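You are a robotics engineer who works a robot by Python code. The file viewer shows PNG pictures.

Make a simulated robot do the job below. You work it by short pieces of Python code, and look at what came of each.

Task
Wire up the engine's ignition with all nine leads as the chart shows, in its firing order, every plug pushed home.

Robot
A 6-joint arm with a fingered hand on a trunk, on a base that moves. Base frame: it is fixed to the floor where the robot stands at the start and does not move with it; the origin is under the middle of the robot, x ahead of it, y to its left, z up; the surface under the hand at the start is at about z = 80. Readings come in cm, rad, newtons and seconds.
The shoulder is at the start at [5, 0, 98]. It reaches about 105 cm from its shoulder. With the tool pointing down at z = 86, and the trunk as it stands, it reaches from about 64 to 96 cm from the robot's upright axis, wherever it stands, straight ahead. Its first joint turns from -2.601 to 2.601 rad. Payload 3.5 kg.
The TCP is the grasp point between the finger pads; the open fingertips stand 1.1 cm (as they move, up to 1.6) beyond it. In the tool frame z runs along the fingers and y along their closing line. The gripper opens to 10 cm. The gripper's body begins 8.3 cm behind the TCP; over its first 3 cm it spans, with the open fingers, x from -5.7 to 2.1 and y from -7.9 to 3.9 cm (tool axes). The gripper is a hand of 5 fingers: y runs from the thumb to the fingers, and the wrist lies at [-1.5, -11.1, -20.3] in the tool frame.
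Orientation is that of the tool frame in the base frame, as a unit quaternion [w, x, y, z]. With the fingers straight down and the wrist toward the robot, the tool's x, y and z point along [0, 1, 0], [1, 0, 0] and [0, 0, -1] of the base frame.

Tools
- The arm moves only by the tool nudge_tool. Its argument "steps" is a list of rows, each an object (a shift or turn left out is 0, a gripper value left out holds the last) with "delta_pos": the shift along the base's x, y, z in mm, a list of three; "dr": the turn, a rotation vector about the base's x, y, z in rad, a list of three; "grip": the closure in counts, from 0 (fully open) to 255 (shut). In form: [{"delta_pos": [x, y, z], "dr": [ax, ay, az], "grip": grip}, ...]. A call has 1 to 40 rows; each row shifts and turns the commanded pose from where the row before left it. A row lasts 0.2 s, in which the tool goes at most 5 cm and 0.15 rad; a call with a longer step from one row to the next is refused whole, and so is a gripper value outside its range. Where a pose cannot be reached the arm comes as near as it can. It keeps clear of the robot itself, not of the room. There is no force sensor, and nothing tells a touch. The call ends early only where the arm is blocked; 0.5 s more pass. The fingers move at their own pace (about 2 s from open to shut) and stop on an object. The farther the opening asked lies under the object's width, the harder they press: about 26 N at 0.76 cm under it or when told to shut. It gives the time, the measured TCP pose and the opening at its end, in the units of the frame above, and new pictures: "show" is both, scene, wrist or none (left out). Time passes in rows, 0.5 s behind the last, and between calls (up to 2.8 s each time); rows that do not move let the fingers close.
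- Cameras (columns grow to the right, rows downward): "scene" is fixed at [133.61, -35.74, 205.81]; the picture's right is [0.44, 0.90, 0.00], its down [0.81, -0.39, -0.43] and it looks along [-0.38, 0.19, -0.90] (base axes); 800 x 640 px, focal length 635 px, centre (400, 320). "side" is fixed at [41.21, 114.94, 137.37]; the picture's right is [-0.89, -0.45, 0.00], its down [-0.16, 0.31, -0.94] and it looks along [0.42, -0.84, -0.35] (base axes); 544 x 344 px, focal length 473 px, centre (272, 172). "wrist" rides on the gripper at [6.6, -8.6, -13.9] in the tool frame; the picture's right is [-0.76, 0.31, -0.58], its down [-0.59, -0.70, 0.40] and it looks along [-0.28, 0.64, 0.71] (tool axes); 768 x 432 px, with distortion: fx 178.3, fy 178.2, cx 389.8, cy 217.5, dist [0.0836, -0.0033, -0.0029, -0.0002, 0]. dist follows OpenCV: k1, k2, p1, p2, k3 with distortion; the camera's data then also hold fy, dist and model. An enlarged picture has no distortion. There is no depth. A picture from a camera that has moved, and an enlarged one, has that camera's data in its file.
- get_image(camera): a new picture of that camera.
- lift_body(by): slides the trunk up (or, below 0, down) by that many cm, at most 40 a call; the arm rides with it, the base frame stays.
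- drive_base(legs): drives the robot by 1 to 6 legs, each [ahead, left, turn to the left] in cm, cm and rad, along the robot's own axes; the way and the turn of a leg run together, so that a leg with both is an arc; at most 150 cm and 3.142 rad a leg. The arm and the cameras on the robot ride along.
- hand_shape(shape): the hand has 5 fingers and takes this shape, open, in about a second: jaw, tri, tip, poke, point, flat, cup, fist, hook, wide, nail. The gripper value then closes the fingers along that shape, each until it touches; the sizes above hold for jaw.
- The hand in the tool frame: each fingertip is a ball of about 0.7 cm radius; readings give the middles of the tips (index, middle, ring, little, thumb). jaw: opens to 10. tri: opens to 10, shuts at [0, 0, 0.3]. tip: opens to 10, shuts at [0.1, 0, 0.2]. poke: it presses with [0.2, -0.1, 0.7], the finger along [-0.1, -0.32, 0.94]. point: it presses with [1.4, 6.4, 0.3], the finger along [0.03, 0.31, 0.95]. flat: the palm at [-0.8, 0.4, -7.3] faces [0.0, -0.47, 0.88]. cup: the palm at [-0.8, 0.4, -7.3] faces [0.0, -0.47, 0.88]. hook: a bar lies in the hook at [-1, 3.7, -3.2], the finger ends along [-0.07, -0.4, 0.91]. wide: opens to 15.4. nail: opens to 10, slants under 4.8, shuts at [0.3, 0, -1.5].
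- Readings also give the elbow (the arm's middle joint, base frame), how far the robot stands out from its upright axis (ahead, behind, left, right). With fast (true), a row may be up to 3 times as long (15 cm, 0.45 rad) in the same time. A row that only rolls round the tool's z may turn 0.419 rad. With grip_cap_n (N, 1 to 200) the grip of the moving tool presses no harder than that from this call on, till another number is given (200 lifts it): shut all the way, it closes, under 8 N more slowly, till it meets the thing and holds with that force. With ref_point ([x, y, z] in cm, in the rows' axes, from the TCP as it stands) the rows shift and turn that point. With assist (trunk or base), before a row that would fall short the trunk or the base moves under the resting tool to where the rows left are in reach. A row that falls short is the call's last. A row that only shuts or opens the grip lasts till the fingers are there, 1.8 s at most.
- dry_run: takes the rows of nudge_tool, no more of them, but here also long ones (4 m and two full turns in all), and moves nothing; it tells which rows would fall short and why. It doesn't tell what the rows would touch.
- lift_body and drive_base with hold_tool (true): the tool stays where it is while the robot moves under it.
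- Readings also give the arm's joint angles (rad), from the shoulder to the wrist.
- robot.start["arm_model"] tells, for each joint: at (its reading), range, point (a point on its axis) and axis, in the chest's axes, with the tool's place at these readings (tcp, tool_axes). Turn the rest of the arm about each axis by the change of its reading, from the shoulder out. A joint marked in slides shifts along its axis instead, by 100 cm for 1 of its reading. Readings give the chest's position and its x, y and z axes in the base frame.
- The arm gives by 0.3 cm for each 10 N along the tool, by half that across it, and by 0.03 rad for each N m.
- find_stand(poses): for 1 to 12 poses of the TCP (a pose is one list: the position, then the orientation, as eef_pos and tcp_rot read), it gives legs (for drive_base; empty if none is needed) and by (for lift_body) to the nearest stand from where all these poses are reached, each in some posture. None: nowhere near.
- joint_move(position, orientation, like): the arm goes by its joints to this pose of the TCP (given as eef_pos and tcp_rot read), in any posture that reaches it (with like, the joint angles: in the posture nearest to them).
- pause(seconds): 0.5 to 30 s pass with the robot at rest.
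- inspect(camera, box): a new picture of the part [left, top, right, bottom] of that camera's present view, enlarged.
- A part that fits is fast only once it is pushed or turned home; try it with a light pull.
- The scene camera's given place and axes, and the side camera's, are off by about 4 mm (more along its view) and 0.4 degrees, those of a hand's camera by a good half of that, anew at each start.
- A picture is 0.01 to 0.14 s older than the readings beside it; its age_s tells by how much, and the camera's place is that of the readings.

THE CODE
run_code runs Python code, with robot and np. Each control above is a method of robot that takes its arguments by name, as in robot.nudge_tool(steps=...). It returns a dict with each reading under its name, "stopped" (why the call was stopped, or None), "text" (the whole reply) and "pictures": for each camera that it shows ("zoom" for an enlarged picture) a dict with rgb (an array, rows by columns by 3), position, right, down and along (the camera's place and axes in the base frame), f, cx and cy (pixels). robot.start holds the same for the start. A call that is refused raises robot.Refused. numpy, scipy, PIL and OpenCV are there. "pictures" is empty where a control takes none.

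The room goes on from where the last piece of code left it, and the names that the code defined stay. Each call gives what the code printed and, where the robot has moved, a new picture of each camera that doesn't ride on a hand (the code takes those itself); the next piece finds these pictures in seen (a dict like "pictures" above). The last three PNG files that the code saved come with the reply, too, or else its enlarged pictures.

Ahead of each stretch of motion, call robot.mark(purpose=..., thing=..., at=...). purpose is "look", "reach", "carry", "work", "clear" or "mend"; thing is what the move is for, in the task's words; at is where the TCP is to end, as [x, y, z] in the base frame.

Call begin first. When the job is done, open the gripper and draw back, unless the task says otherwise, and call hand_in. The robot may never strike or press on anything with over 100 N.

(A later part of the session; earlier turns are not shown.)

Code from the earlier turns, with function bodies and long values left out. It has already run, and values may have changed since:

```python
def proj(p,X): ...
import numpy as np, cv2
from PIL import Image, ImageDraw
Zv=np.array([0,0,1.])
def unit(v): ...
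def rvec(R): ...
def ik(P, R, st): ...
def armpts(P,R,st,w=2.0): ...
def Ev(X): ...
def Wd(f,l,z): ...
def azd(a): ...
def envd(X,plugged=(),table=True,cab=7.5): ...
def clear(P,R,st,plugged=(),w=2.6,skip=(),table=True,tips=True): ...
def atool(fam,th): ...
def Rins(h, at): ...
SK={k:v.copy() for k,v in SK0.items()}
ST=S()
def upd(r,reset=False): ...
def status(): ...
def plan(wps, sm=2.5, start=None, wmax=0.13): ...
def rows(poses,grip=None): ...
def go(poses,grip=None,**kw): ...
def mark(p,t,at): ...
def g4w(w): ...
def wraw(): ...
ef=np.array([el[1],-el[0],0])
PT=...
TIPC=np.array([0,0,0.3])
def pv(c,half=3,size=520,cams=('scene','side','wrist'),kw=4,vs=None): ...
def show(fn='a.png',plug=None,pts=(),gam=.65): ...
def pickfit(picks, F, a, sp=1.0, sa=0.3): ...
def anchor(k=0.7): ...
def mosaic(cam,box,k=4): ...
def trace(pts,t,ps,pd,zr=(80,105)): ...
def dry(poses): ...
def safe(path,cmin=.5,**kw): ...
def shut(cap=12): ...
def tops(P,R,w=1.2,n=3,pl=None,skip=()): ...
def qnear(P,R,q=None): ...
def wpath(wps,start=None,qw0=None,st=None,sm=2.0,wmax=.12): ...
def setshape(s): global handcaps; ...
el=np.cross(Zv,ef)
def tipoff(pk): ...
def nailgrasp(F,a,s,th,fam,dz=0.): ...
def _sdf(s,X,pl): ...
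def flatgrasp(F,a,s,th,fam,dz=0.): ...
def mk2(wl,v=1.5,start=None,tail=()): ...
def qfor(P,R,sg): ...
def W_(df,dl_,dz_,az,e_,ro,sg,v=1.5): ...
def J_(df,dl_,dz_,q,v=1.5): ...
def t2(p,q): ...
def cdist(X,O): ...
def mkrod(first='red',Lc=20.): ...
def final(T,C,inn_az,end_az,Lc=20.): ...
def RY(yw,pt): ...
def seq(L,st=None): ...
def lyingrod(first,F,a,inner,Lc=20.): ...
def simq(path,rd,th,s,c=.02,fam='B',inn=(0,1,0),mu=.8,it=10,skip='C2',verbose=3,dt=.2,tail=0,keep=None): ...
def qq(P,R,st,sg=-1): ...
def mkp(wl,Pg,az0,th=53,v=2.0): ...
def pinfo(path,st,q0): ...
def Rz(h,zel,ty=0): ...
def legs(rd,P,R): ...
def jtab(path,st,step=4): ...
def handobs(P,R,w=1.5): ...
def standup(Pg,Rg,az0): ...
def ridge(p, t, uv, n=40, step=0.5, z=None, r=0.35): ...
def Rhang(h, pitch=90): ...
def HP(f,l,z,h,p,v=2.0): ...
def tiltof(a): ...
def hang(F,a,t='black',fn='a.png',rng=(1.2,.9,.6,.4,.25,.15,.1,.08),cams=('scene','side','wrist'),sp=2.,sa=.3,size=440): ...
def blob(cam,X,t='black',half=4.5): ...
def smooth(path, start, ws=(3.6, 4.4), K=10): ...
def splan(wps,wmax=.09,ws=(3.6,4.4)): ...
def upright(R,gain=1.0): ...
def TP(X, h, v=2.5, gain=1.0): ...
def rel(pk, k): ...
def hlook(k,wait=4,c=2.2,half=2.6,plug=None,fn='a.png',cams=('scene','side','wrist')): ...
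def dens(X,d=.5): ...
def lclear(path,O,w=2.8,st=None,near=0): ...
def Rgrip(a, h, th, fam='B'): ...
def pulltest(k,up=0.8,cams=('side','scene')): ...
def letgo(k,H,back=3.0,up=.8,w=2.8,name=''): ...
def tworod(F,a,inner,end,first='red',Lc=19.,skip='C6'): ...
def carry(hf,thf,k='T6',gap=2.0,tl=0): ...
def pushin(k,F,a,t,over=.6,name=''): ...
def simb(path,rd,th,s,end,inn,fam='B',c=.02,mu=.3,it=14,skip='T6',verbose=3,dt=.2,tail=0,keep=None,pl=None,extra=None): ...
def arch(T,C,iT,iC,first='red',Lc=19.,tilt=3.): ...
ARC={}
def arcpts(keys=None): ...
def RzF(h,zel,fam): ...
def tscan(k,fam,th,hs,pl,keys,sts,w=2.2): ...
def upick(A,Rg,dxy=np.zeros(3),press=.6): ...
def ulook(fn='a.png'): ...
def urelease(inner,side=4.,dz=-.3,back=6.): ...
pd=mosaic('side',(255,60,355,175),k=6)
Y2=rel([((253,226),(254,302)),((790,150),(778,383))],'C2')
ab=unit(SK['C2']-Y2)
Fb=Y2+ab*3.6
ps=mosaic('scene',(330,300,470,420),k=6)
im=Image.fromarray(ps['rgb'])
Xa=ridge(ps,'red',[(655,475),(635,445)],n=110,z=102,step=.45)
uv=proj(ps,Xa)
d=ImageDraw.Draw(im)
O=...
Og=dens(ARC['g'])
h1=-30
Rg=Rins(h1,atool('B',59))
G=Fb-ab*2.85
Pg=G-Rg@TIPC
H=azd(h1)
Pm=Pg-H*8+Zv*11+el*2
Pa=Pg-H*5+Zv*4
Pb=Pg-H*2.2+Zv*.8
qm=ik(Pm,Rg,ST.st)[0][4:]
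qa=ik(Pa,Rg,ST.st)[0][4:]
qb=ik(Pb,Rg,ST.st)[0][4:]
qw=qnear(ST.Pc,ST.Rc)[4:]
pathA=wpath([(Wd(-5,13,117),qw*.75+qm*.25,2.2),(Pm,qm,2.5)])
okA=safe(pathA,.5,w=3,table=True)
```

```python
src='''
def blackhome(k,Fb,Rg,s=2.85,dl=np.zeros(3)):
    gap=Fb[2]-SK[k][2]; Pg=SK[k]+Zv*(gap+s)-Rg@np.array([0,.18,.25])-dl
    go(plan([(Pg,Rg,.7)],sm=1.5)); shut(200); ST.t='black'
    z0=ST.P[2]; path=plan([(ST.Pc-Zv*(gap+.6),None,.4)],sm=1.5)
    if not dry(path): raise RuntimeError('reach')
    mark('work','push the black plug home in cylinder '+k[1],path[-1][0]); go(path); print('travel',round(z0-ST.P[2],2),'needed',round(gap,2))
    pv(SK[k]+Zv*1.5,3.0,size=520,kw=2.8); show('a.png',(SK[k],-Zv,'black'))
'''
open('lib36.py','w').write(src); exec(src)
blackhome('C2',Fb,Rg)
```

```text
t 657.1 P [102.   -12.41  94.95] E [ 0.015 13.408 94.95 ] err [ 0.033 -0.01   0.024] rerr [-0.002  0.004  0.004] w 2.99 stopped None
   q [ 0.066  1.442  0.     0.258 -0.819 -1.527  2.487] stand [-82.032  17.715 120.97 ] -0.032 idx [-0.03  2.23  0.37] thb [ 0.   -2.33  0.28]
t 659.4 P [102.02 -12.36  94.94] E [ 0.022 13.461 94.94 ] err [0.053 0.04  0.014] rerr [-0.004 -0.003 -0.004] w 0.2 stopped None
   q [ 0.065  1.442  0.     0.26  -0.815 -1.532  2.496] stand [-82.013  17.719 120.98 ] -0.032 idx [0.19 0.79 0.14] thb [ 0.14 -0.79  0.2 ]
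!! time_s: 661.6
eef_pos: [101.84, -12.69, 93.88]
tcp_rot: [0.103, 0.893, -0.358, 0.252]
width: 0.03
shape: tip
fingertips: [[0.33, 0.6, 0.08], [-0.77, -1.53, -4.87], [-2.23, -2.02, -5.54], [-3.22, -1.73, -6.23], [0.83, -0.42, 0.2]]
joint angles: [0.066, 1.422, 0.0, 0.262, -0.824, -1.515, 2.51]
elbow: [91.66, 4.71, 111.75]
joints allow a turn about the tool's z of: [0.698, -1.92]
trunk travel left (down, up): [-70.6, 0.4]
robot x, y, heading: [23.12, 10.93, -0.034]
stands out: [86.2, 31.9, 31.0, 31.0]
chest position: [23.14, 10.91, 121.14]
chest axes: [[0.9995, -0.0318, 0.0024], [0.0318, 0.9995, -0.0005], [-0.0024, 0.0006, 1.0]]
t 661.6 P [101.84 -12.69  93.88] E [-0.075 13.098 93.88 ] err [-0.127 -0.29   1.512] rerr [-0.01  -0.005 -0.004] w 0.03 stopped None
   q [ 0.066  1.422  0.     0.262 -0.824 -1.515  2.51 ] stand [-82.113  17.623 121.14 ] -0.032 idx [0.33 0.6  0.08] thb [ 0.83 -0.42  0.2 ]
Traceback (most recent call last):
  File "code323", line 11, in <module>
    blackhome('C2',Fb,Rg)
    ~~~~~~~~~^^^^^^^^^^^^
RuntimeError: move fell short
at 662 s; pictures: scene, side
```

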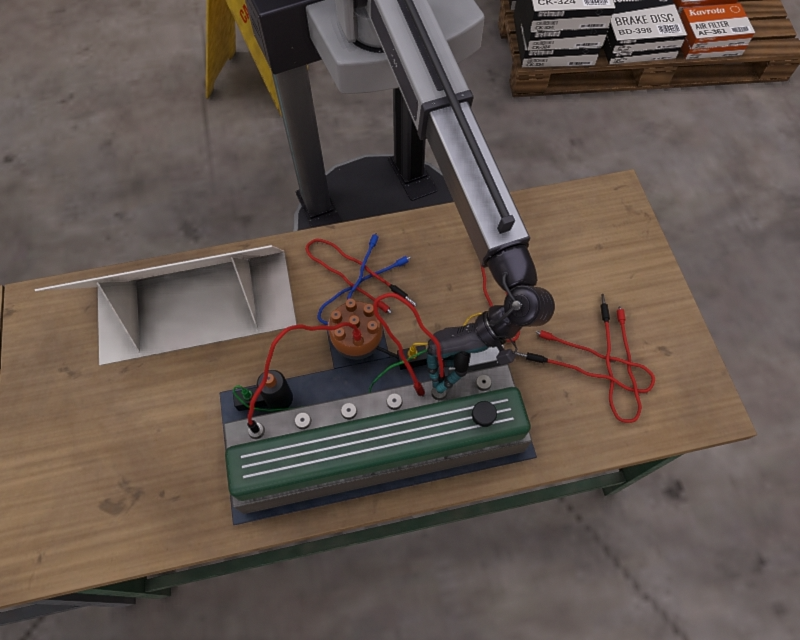

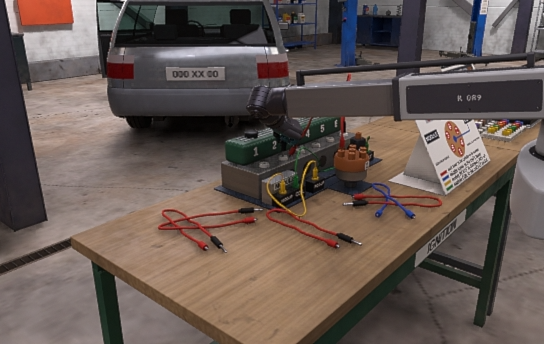

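```python
T=(ST.P+ST.tips@ST.R.T)[[0,4]]; pv(SK['C2']+Zv*3,4.5,size=520,kw=2.5); show('a.png',pts=list(T)+[SK['C2']])
w=wraw(); Image.fromarray(w['rgb']).crop((250,80,550,380)).resize((800,800),Image.LANCZOS).save('b.png')
```

```text
at 662 s; pictures: a.png, b.png
```

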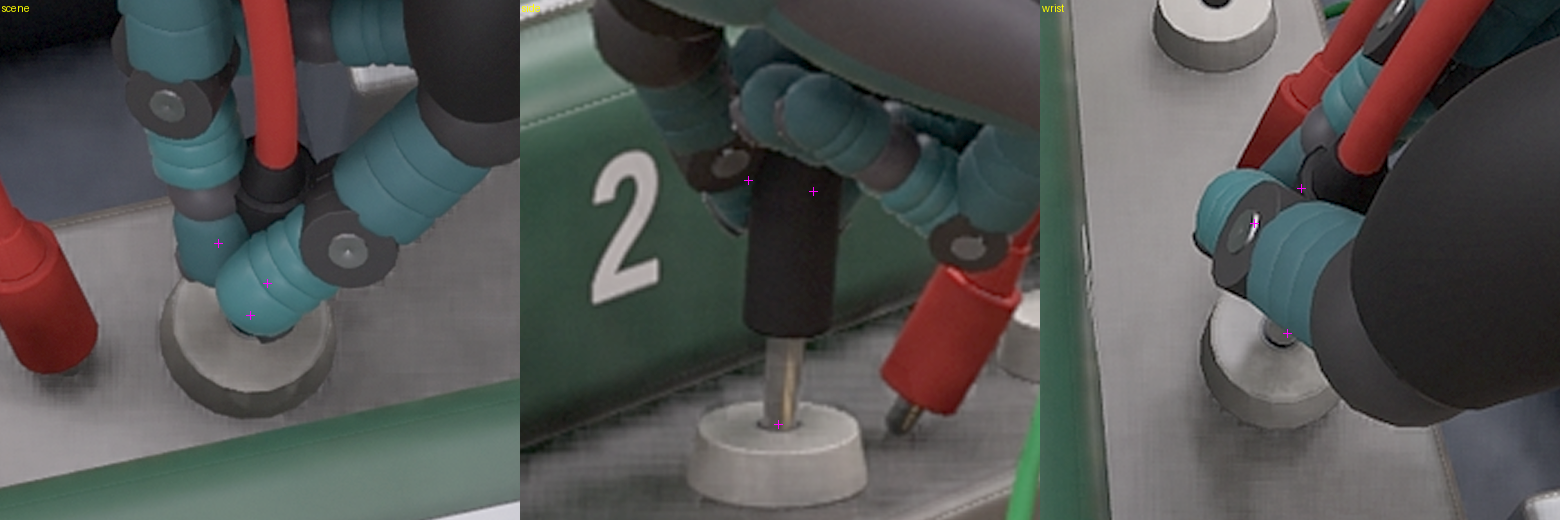

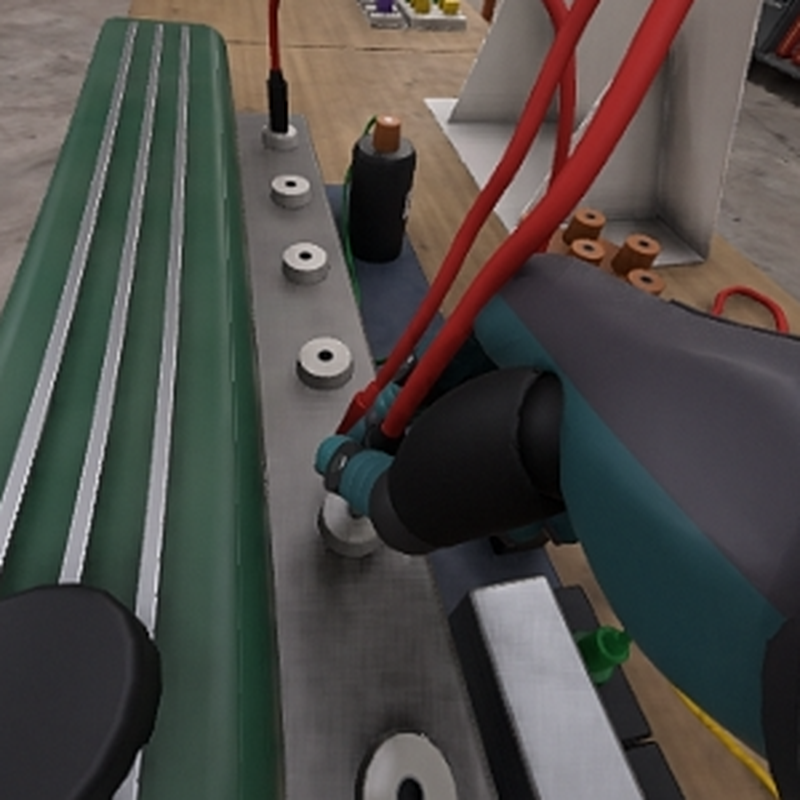

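```python
P1=ST.Pc+Zv*1.5; mark('mend','regrip the black plug in cylinder 2',P1+Zv*.8)
r=robot.nudge_tool(steps=rows(plan([(P1,None,.6)],sm=1.)) ); ST.Pc=P1; upd(r); status()
go([(ST.Pc,ST.Rc)]*3+plan([(ST.Pc+Zv*.6,None,.4)],sm=1.),grip=g4w(3.2)); upd(robot.pause(seconds=2)); anchor()
T=(ST.Pc+ST.tips@ST.Rc.T)[[0,4]]; pv(SK['C2']+Zv*3.2,3.8,size=520,kw=2.8); show('a.png',pts=list(T)+[SK['C2']])
```

```text
t 663.0 P [101.99 -12.67  94.09] E [ 0.066 13.153 94.09 ] err [ 0.023 -0.27   0.222] rerr [ 0.     0.002 -0.004] w 0.0 stopped None
   q [ 0.066  1.431  0.     0.262 -0.817 -1.524  2.499] stand [-81.998  17.743 121.01 ] -0.032 idx [0.28 0.5  0.17] thb [ 0.72 -0.29  0.2 ]
t 665.5 P [101.85 -12.38  94.61] E [-0.138 13.402 94.61 ] err [-0.117  0.02   0.142] rerr [ 0.001 -0.001 -0.004] w 2.81 stopped None
   q [ 0.065  1.436  0.     0.258 -0.815 -1.529  2.499] stand [-82.     17.794 120.9  ] -0.032 idx [0.01 2.35 0.46] thb [-0.03 -2.38  0.27]
anchor: cam-tcp [ 0.052  0.014 -0.103] Pc [101.903 -12.381  94.51 ]
at 668 s; pictures: scene, side, a.png
```

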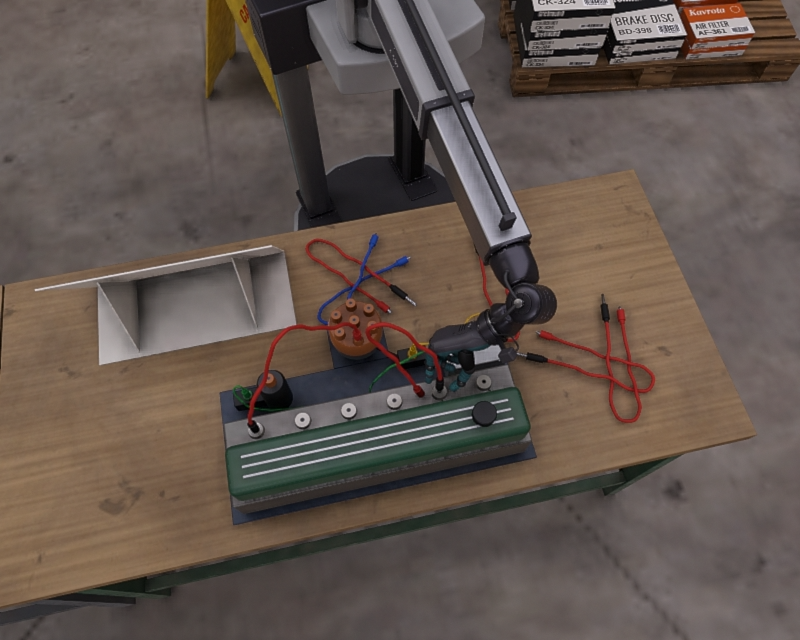

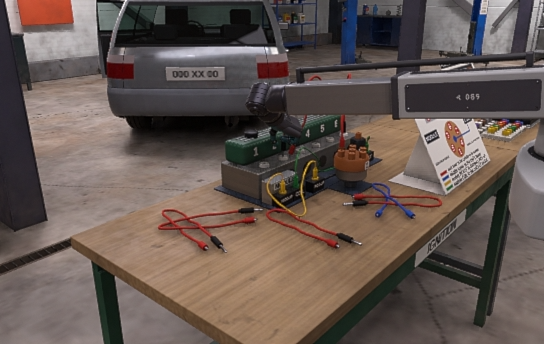

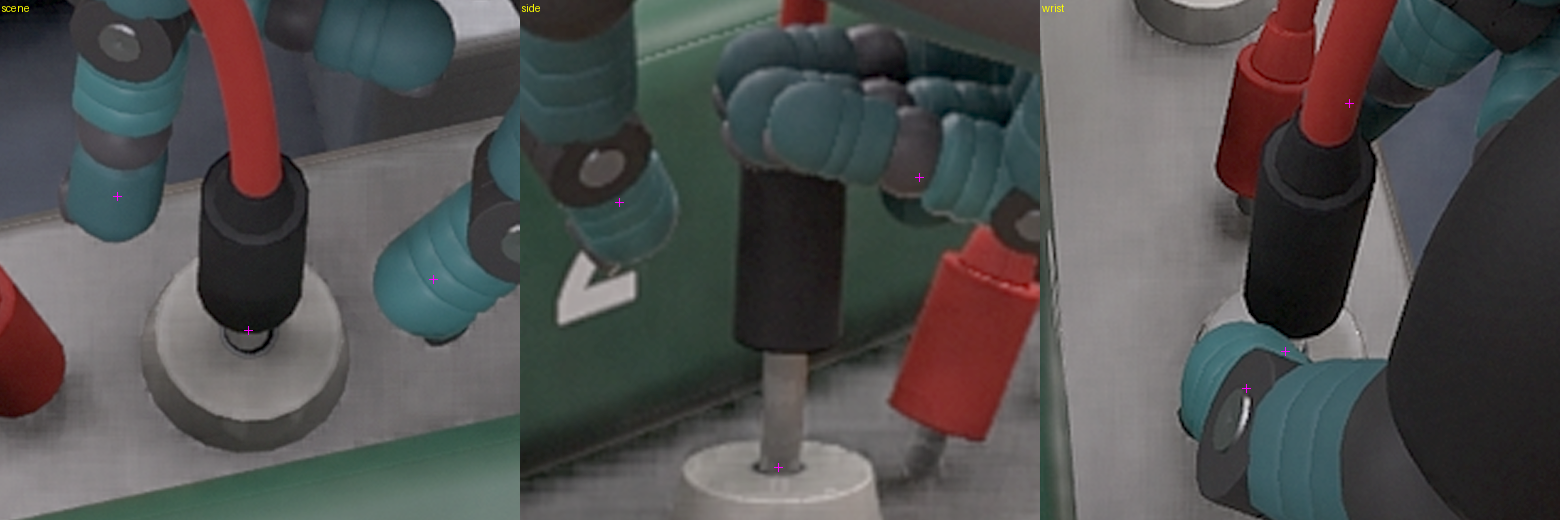

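```python
Fb,ab=pickfit([(-3.6,254,201),(0,250,288),(0,788,340),(None,792,185),(1.96,248,331),(1.96,779,467),(-3.6,1318,167),(0,1294,296)],Fb,ab); print(Ev(Fb),tiltof(ab))
dl=tipoff({0:[(114,194),(925,183)],4:[(426,285),(622,208)]}); print(dl@ef,dl@el,dl[2], ST.Rc.T@dl)
T=(ST.Pc+ST.tips@ST.Rc.T)[[0,4]]+dl; G=Fb-ab*2.6; print('mid-G in H,y,z',(T.mean(0)-G)@H,(T.mean(0)-G)@ST.Rc[:,1],(T.mean(0)-G)[2])
```

```text
resid [0.02, 0.02, 0.06, 0.01, 0.02, 0.02, 0.04, 0.03]
[[-0.036 13.116 91.831]] [1.3 1.5]
0 [0.01, 0.01] [-0.081 -0.01  -0.086]
4 [0.0, 0.0] [-0.002 -0.112 -0.132]
-0.02604952417671345 -0.06870953255526263 -0.10873809648086308 [-0.046  0.073  0.099]
mid-G in H,y,z 0.015404772109128832 -0.2623551481860838 -0.3460473266409849
at 668 s; pictures: none, as the robot has not moved
```

```python
go(plan([(ST.Pc+ST.Rc[:,1]*.23+H*.05,None,.3)],sm=1.0)); shut(10)
T=(ST.Pc+ST.tips@ST.Rc.T)[[0,4]]+dl; pv(SK['C2']+Zv*3.2,3.8,size=520,kw=2.8); show('a.png',(Fb,ab,'black'),pts=list(T))
```

```text
t 668.1 P [101.93 -12.55  94.48] E [-0.021 13.255 94.48 ] err [ 0.149  0.032 -0.03 ] rerr [ 0.    -0.    -0.001] w 2.81 stopped None
   q [ 0.068  1.436  0.     0.258 -0.815 -1.525  2.498] stand [-82.     17.794 120.9  ] -0.032 idx [0.01 2.35 0.46] thb [-0.03 -2.38  0.27]
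t 670.9 P [101.9  -12.57  94.46] E [-0.045 13.229 94.46 ] err [ 0.119  0.012 -0.05 ] rerr [ 0.    -0.    -0.001] w 1.16 stopped None
   q [ 0.068  1.436  0.     0.258 -0.815 -1.525  2.498] stand [-81.993  17.806 120.9  ] -0.032 idx [0.15 1.27 0.22] thb [-0.03 -1.21  0.28]
at 671 s; pictures: scene, side, a.png
```

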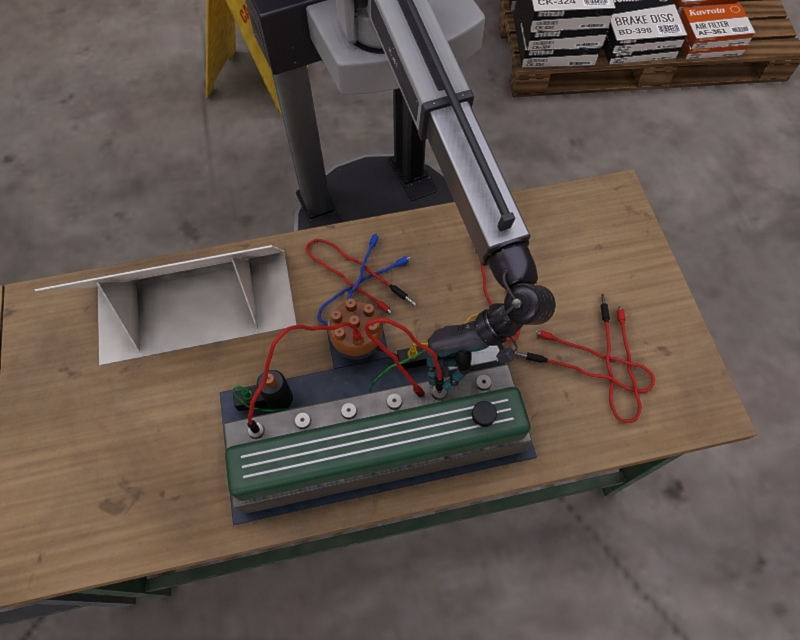

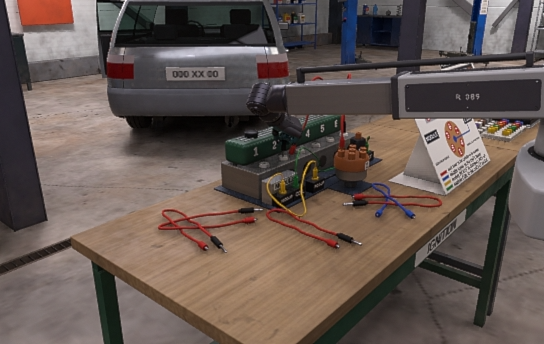

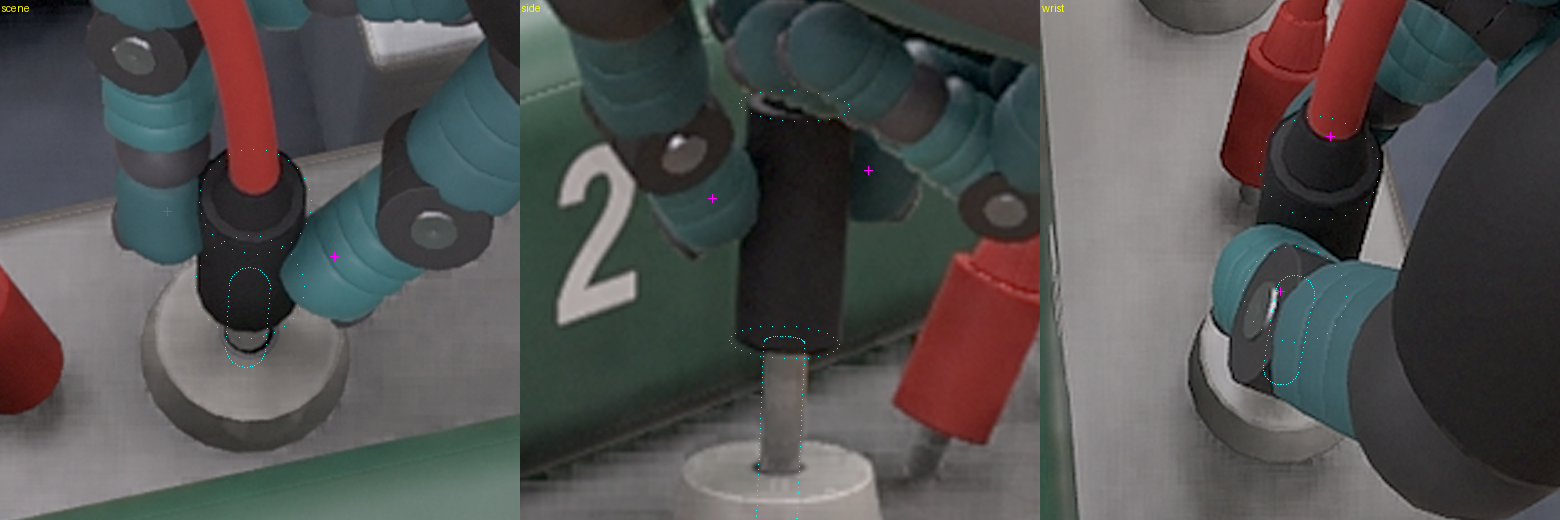

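```python
import inspect
import re, ast
LIBS=['lib.py']+[f'lib{i}.py' for i in range(2,37)]
def src(*names):
    for n in names:
        last=None
        for f in LIBS:
            t=open(f).read()
            try: tr=ast.parse(t)
            except: continue
            for nd in tr.body:
                if isinstance(nd,(ast.FunctionDef,ast.ClassDef)) and nd.name==n:
                    last=(f,ast.get_source_segment(t,nd))
        print('#',n,last[0] if last else 'NOT FOUND'); 
        if last: print(last[1])
src('shut','go','pulltest','letgo','pushin','mark','upd','plan','splan','status','anchor','safe','check','lclear','arcpts','tipoff','pickfit','pv','show','rel','hlook','hang','views')
```

```text
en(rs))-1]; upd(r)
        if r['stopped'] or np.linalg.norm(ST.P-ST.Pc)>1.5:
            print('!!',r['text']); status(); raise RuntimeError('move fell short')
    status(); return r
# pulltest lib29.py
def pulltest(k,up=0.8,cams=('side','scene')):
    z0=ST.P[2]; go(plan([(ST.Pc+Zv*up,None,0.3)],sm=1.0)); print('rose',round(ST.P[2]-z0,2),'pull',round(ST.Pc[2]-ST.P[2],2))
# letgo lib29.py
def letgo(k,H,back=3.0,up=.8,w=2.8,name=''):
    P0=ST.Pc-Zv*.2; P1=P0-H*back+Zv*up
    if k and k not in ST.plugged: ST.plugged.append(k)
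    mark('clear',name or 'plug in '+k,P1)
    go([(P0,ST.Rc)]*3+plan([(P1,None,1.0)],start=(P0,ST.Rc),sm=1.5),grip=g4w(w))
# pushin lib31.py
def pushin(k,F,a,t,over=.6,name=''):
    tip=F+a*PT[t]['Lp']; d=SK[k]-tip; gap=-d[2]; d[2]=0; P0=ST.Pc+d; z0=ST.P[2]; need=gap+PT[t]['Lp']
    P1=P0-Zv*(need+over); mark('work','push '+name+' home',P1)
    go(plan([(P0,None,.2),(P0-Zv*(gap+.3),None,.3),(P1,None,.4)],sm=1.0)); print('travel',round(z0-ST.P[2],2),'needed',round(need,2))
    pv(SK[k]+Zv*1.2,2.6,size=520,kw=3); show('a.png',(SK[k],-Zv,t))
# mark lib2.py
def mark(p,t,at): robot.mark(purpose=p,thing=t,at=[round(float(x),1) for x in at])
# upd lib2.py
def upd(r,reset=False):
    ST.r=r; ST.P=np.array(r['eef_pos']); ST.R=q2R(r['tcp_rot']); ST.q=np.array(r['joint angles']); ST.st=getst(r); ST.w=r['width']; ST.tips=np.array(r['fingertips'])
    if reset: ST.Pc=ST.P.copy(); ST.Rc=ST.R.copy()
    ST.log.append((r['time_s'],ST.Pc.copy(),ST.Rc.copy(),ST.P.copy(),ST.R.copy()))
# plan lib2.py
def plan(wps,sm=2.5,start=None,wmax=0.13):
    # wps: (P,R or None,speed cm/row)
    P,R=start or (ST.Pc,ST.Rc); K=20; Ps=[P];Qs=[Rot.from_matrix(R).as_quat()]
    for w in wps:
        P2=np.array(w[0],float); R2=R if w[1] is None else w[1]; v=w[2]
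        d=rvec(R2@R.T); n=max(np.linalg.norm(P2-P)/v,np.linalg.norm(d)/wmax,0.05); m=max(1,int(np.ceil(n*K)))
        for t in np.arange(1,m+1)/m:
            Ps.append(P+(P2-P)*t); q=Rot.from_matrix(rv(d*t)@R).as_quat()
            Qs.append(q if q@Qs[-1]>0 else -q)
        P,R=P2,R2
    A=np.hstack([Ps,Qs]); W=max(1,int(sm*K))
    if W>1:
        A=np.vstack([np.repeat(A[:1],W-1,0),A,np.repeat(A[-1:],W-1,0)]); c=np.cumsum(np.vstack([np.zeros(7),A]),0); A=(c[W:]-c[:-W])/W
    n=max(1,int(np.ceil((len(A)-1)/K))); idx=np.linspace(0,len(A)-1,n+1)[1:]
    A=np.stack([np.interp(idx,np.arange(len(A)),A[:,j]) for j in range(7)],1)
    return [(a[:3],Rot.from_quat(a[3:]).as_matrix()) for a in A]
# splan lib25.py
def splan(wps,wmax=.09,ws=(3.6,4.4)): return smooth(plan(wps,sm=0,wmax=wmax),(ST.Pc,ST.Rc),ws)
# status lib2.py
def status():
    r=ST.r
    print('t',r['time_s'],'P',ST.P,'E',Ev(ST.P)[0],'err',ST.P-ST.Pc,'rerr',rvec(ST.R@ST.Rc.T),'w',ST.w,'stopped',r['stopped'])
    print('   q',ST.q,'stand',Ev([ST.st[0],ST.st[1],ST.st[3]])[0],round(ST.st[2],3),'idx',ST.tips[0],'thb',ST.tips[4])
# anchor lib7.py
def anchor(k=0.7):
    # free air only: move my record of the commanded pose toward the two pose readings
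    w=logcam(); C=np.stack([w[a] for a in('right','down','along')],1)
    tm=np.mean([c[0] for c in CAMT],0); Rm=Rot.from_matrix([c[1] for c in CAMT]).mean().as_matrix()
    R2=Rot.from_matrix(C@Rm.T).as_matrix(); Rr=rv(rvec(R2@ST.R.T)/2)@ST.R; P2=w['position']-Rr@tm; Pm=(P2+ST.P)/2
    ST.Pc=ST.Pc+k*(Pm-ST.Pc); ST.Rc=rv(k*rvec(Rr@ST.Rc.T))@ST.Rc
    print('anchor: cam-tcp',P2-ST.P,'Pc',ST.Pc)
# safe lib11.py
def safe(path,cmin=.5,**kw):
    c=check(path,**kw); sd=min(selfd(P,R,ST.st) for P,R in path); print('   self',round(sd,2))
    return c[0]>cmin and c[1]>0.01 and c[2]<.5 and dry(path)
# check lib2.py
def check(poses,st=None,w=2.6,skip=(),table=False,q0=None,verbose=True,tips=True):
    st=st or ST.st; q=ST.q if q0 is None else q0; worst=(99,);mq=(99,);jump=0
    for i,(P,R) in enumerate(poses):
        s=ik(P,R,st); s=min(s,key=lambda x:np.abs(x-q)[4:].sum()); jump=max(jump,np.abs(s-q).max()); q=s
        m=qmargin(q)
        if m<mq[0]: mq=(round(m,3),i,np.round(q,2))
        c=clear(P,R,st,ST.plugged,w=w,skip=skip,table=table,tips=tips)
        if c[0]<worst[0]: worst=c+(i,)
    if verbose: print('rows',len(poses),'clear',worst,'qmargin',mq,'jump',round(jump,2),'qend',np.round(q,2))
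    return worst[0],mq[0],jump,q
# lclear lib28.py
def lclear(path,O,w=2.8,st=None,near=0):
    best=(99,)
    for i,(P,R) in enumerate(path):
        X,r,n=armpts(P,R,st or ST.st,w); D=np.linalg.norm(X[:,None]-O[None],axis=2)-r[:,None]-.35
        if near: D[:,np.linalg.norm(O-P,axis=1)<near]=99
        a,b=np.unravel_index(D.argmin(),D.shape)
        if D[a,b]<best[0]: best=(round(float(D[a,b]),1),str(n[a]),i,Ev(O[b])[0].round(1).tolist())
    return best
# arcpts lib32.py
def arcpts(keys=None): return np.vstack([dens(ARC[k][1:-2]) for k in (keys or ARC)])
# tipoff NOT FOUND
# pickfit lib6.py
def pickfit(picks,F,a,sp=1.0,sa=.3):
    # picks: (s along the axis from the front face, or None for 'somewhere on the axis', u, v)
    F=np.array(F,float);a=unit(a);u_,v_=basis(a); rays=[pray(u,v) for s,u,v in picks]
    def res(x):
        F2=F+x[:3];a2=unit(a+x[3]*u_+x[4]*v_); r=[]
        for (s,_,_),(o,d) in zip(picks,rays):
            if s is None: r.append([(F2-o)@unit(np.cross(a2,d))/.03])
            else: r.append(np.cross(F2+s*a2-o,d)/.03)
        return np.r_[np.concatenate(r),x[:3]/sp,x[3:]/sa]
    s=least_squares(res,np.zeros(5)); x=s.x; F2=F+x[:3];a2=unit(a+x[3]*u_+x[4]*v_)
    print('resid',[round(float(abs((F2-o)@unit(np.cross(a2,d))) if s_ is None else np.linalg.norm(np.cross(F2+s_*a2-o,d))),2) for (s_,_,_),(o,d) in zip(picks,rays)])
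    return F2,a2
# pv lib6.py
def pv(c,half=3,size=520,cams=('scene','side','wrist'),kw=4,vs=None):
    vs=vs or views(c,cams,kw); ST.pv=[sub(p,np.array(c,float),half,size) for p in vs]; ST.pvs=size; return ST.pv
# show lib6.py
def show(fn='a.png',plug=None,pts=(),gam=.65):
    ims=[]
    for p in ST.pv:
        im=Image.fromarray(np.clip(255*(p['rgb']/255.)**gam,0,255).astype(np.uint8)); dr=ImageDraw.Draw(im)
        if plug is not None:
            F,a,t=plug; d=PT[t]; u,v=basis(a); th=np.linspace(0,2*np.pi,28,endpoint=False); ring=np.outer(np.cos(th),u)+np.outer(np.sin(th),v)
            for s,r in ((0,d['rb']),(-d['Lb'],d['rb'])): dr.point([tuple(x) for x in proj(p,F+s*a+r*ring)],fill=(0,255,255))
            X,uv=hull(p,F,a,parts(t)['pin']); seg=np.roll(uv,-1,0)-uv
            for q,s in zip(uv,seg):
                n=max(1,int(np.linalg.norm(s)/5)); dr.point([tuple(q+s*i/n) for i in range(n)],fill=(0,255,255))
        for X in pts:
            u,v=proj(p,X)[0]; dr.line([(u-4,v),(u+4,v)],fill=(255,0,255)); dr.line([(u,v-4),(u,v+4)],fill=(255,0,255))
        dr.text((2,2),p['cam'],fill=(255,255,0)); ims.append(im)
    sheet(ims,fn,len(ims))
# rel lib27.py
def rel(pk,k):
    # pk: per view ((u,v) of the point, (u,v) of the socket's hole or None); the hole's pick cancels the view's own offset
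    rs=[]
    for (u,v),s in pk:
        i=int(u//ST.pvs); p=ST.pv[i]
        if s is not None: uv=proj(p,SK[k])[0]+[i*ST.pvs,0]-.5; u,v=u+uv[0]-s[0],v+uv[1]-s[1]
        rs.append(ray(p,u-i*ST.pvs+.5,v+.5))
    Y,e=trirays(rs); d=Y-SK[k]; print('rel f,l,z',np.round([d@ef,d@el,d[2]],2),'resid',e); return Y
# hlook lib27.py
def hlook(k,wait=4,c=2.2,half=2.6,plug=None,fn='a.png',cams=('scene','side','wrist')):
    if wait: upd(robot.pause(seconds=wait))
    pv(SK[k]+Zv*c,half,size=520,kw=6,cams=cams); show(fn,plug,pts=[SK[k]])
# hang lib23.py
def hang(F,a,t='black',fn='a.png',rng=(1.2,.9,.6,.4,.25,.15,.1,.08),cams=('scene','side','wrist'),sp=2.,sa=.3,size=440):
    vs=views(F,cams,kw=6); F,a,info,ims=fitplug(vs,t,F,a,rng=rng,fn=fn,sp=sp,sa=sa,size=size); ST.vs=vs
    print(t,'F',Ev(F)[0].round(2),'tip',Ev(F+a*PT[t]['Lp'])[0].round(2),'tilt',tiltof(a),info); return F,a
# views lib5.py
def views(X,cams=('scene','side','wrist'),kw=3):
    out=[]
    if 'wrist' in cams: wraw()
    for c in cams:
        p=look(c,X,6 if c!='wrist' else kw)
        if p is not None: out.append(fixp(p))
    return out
at 671 s; pictures: none, as the robot has not moved
```

```python
src('go','g4w','TIPC','TIPN','Rgrip','RzF','Rz','Rins','grasp_pose','Rhang','HP','TP','CU','upick','urelease','ulook','drive','setshape','tscan','arch','simb','tworod','mkrod','Rpath','mkp','wshot','tiltof')
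print(PT)
```

```text
# go lib2.py
# g4w lib2.py
# TIPC NOT FOUND
# TIPN NOT FOUND
# Rgrip lib28.py
# RzF lib32.py
# Rz lib20.py
# Rins lib.py
# grasp_pose NOT FOUND
# Rhang lib22.py
# HP NOT FOUND
# TP lib26.py
# CU NOT FOUND
# upick lib34.py
# urelease lib35.py
# ulook lib34.py
# drive lib2.py
# setshape lib15.py
# tscan lib33.py
# arch lib32.py
# simb lib32.py
# tworod lib30.py
# mkrod NOT FOUND
# Rpath NOT FOUND
# mkp lib20.py
# wshot NOT FOUND
# tiltof lib23.py
{'yellow': {'rb': 0.65, 'Lb': 2.45, 'rp': 0.18, 'Lp': 1.4, 'rr': 0.42, 'rc': 0.2}, 'green': {'rb': 0.65, 'Lb': 2.45, 'rp': 0.18, 'Lp': 1.4, 'rr': 0.42, 'rc': 0.2}, 'red': {'rb': 0.8, 'Lb': 2.45, 'rp': 0.25, 'Lp': 0.95, 'rr': 0.6, 'rc': 0.35}, 'blue': {'rb': 0.8, 'Lb': 2.45, 'rp': 0.25, 'Lp': 0.95, 'rr': 0.6, 'rc': 0.35}, 'black': {'rb': 0.8, 'Lb': 3.6, 'rp': 0.3, 'Lp': 3.0, 'rr': 0.6, 'rc': 0.35}}
at 671 s; pictures: none, as the robot has not moved
```

```python
status()
pv(SK['C2']+Zv*3.5,4,size=560,kw=4); show('a.png',pts=[SK['C2'],ST.P])
p=robot.get_image(camera='scene')['pictures']['scene']; Image.fromarray(p['rgb']).save('b.png')
```

```text
t 670.9 P [101.9  -12.57  94.46] E [-0.045 13.229 94.46 ] err [ 0.119  0.012 -0.05 ] rerr [ 0.    -0.    -0.001] w 1.16 stopped None
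   q [ 0.068  1.436  0.     0.258 -0.815 -1.525  2.498] stand [-81.993  17.806 120.9  ] -0.032 idx [0.15 1.27 0.22] thb [-0.03 -1.21  0.28]
at 671 s; pictures: a.png, b.png
```

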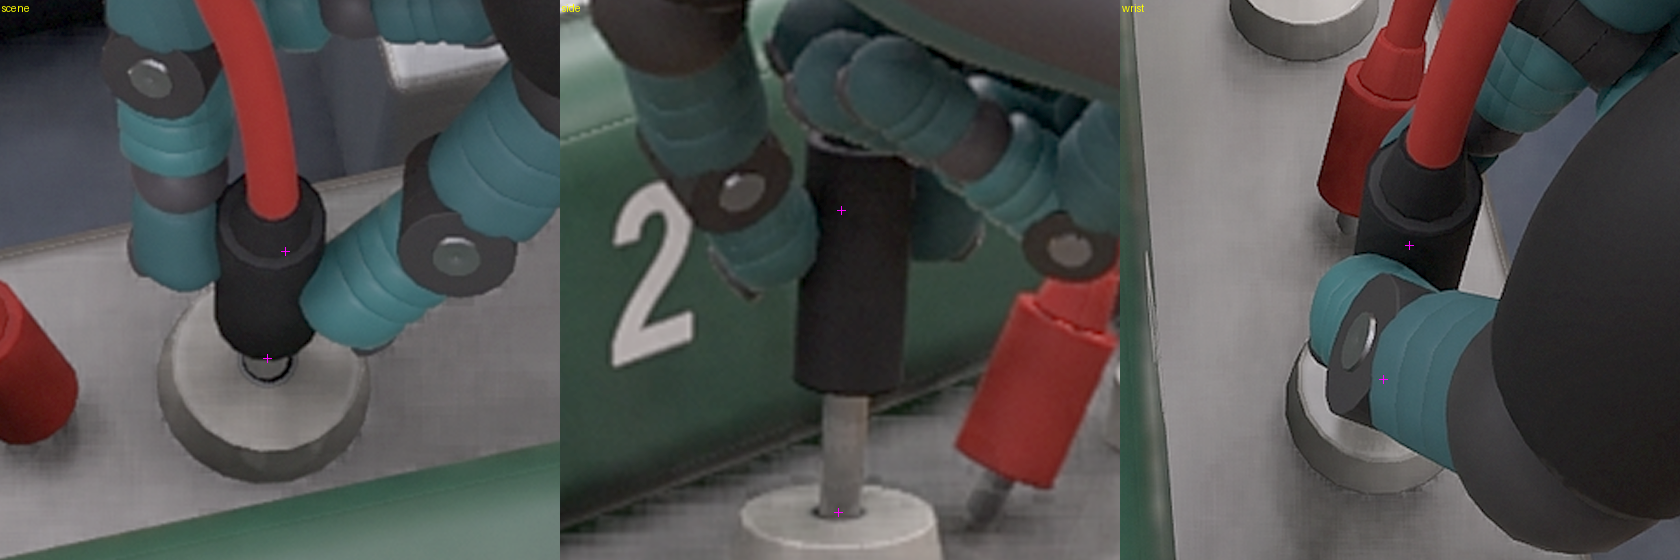

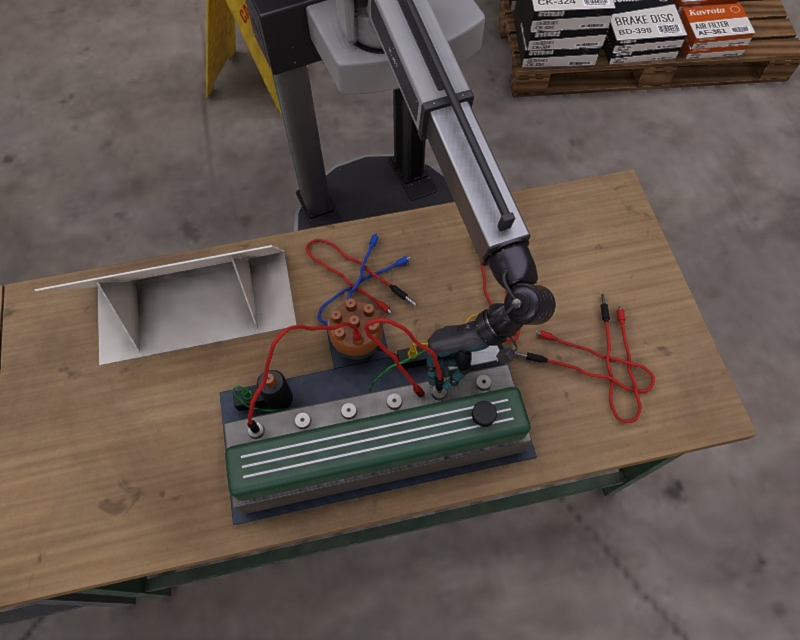

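```python
mark('work','push black plug of lead 2 home',ST.Pc-Zv*1.95)
shut(200)
pv(SK['C2']+Zv*3.5,4,size=560,kw=4); show('a.png',pts=[SK['C2'],ST.P])
```

```text
t 671.7 P [101.89 -12.58  94.48] E [-0.053 13.217 94.48 ] err [ 0.109  0.002 -0.03 ] rerr [ 0.    -0.    -0.001] w 0.71 stopped None
   q [ 0.068  1.436  0.     0.257 -0.813 -1.524  2.498] stand [-81.973  17.811 120.9  ] -0.032 idx [0.09 1.05 0.27] thb [ 0.1  -1.25  0.21]
at 672 s; pictures: scene, side, a.png
```

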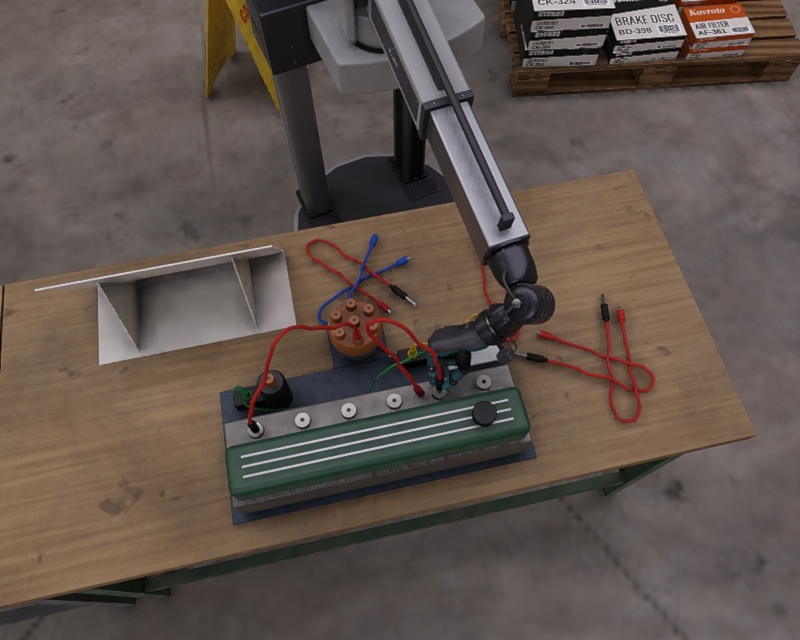

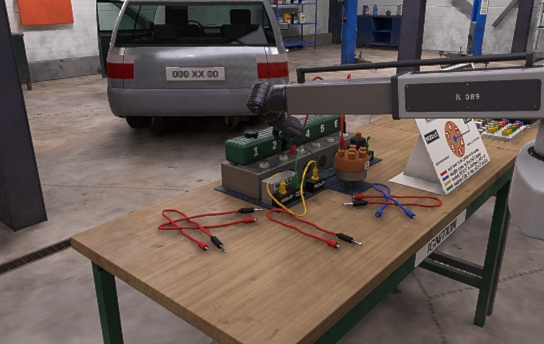

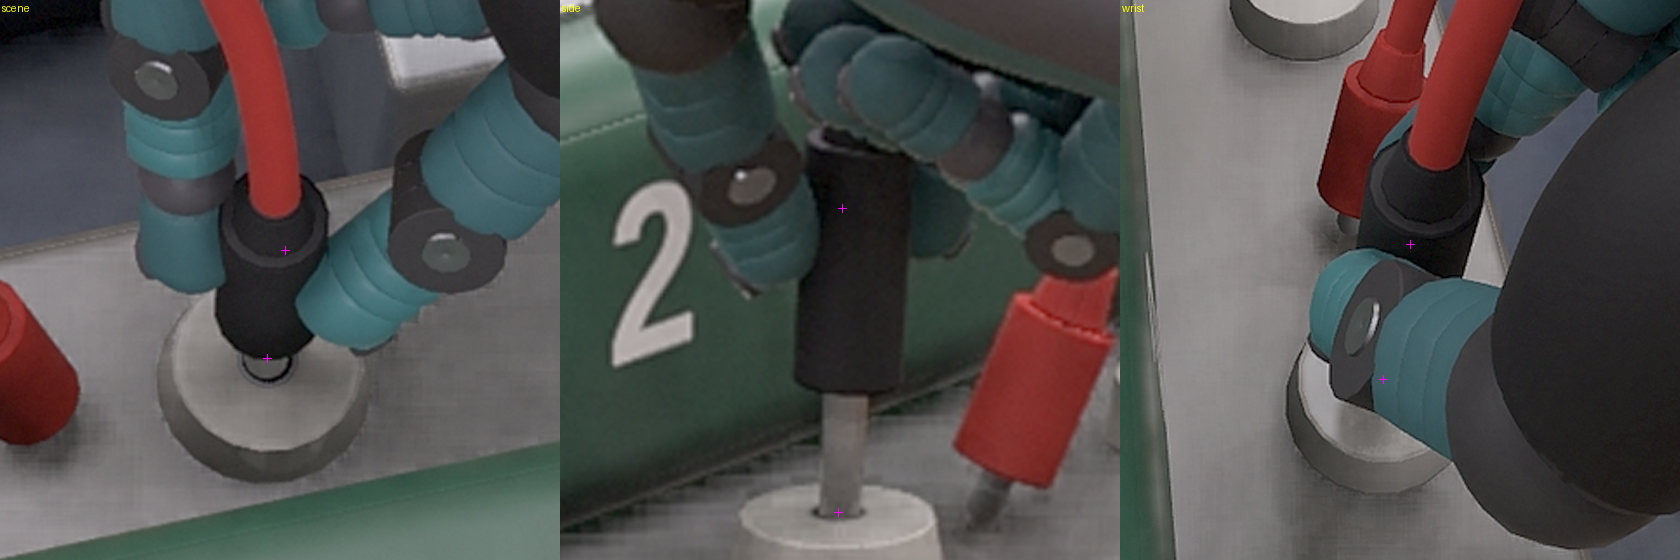

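```python
z0=ST.P[2]
P0=ST.Pc+azd(49)*.08; P1=P0-Zv*(1.93+.55)
mark('work','push black plug of lead 2 home',P1)
go(plan([(P0-Zv*.3,None,.25),(P1,None,.35)],sm=1.0)); print('travel',z0-ST.P[2])
pv(SK['C2']+Zv*2.2,3.5,size=560,kw=4); show('a.png',(SK['C2'],-Zv,'black'),pts=[SK['C2'],ST.P])
```

```text
t 673.9 P [101.78 -12.56  92.84] E [-0.164 13.211 92.84 ] err [-0.066 -0.024  0.81 ] rerr [-0.009 -0.001 -0.001] w 0.64 stopped None
   q [ 0.065  1.41   0.     0.262 -0.824 -1.511  2.52 ] stand [-82.147  17.851 121.05 ] -0.032 idx [0.09 1.05 0.27] thb [ 0.39 -1.24  0.34]
travel 1.6400000000000006
at 675 s; pictures: scene, side, a.png
```

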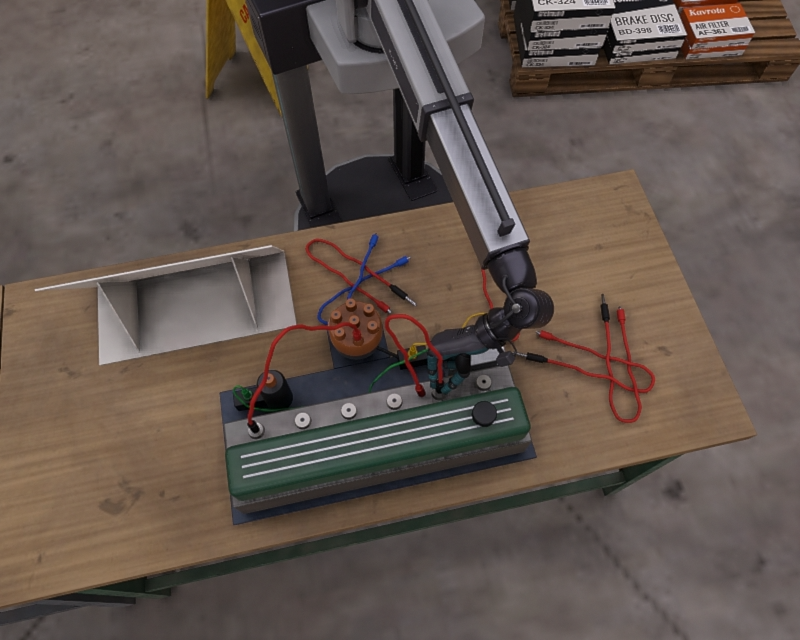

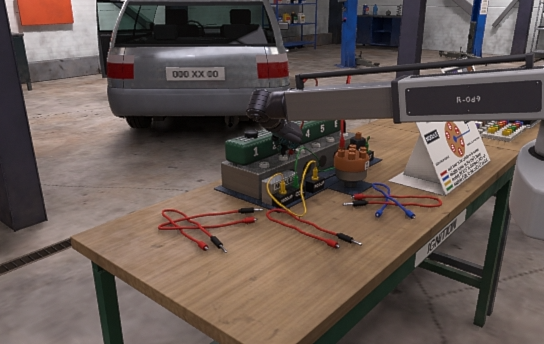

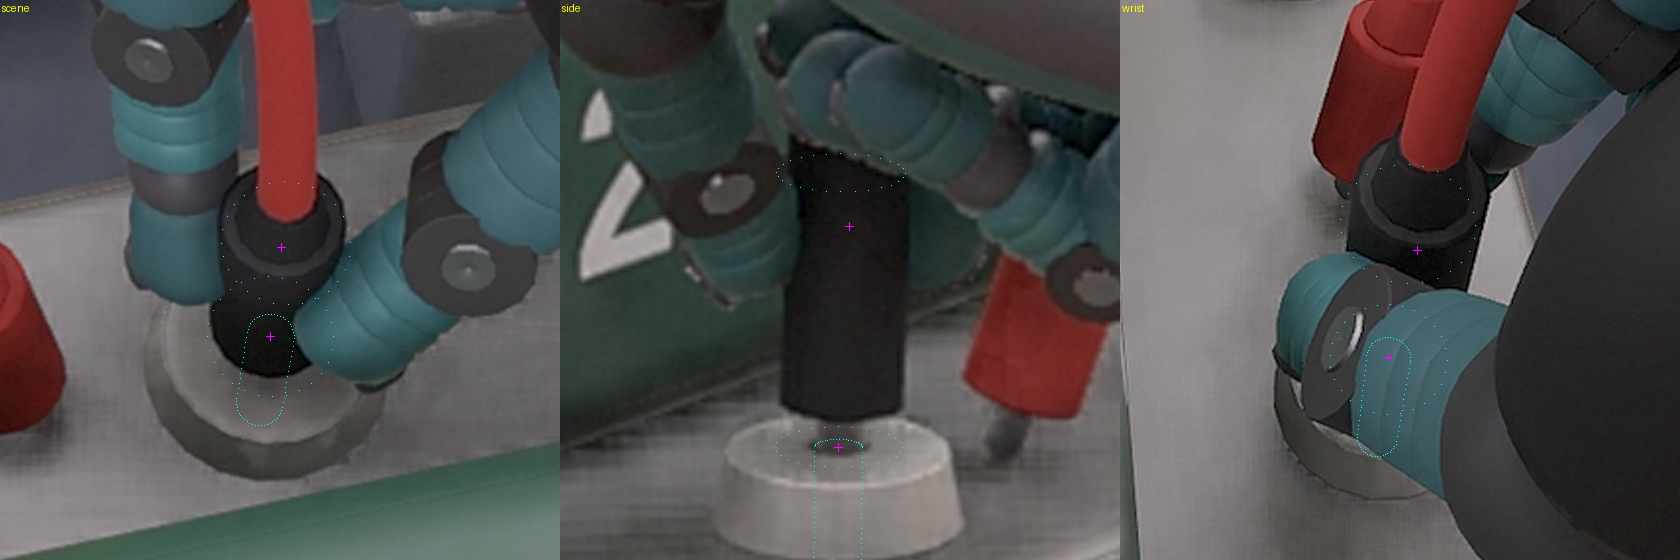

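```python
X,r,n=armpts(ST.P,ST.R,ST.st,1.0); D=envd(X,ST.plugged,True,cab=3.4)
print(sorted([((d-r).min().round(2),kk,str(n[(d-r).argmin()])) for kk,d in D.items()])[:6])
for t,Pc,Rc,P,R in ST.log:
    e=P-Pc
    if abs(e[2])>.3 and t>300: print(t,Ev(P)[0].round(2),e.round(2),rvec(R@Rc.T).round(3))
pv(SK['C2']+Zv*1.0,2.0,size=620,kw=6); show('a.png',None,pts=[SK['C2']],gam=.5)
```

```text
[(np.float64(1.57), 'cover', 'thb'), (np.float64(1.89), 'sC2', 'thb'), (np.float64(3.2), 'block', 'thb'), (np.float64(4.74), 'oil', 'thb'), (np.float64(5.43), 'sC1', 'thb'), (np.float64(6.13), 'sC3', 'idx')]
393.0 [-19.92  20.95  81.56] [0.   0.   0.31] [-0.005  0.001  0.001]
473.1 [-39.83  70.7   79.24] [-0.17  0.24  0.33] [ 0.003 -0.    -0.   ]
562.5 [ -0.18 -21.76  93.02] [0.02 0.09 0.58] [-0.004  0.     0.002]
564.0 [ -0.29 -21.86  92.91] [-0.11  0.02 -0.35] [-0.001  0.005  0.005]
589.2 [-13.65   0.61  94.05] [0.02 0.2  0.63] [-0.003 -0.003  0.003]
661.6 [-0.08 13.1  93.88] [-0.13 -0.29  1.51] [-0.01  -0.005 -0.004]
673.9 [-0.16 13.21 92.84] [-0.07 -0.02  0.81] [-0.009 -0.001 -0.001]
at 675 s; pictures: a.png
```

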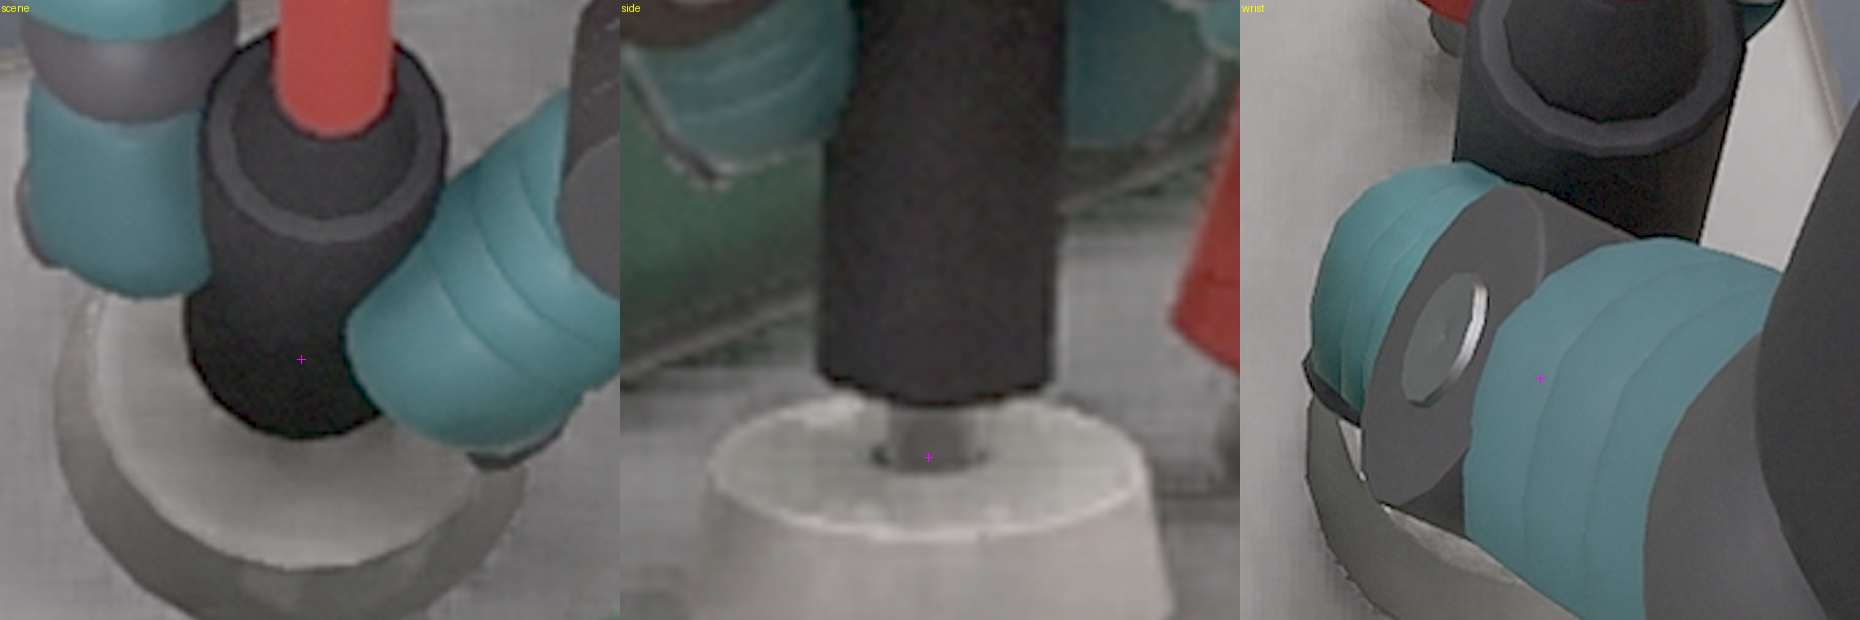

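```python
z0=ST.P[2]
P0=ST.Pc+azd(25)*.25; P1=P0-Zv*.25
go(plan([(P0,None,.12),(P1,None,.15)],sm=1.0)); print('travel',z0-ST.P[2])
pv(SK['C2']+Zv*1.0,2.0,size=620,kw=6); show('a.png',None,pts=[SK['C2']],gam=.5)
```

```text
t 675.7 P [101.96 -12.53  92.27] E [ 0.004 13.282 92.27 ] err [-0.131 -0.044  0.49 ] rerr [-0.006  0.    -0.002] w 0.65 stopped None
   q [ 0.066  1.405  0.     0.264 -0.82  -1.508  2.522] stand [-82.145  17.842 121.07 ] -0.032 idx [0.09 1.05 0.27] thb [ 0.38 -1.06  0.28]
travel 0.5700000000000074
at 676 s; pictures: scene, side, a.png
```

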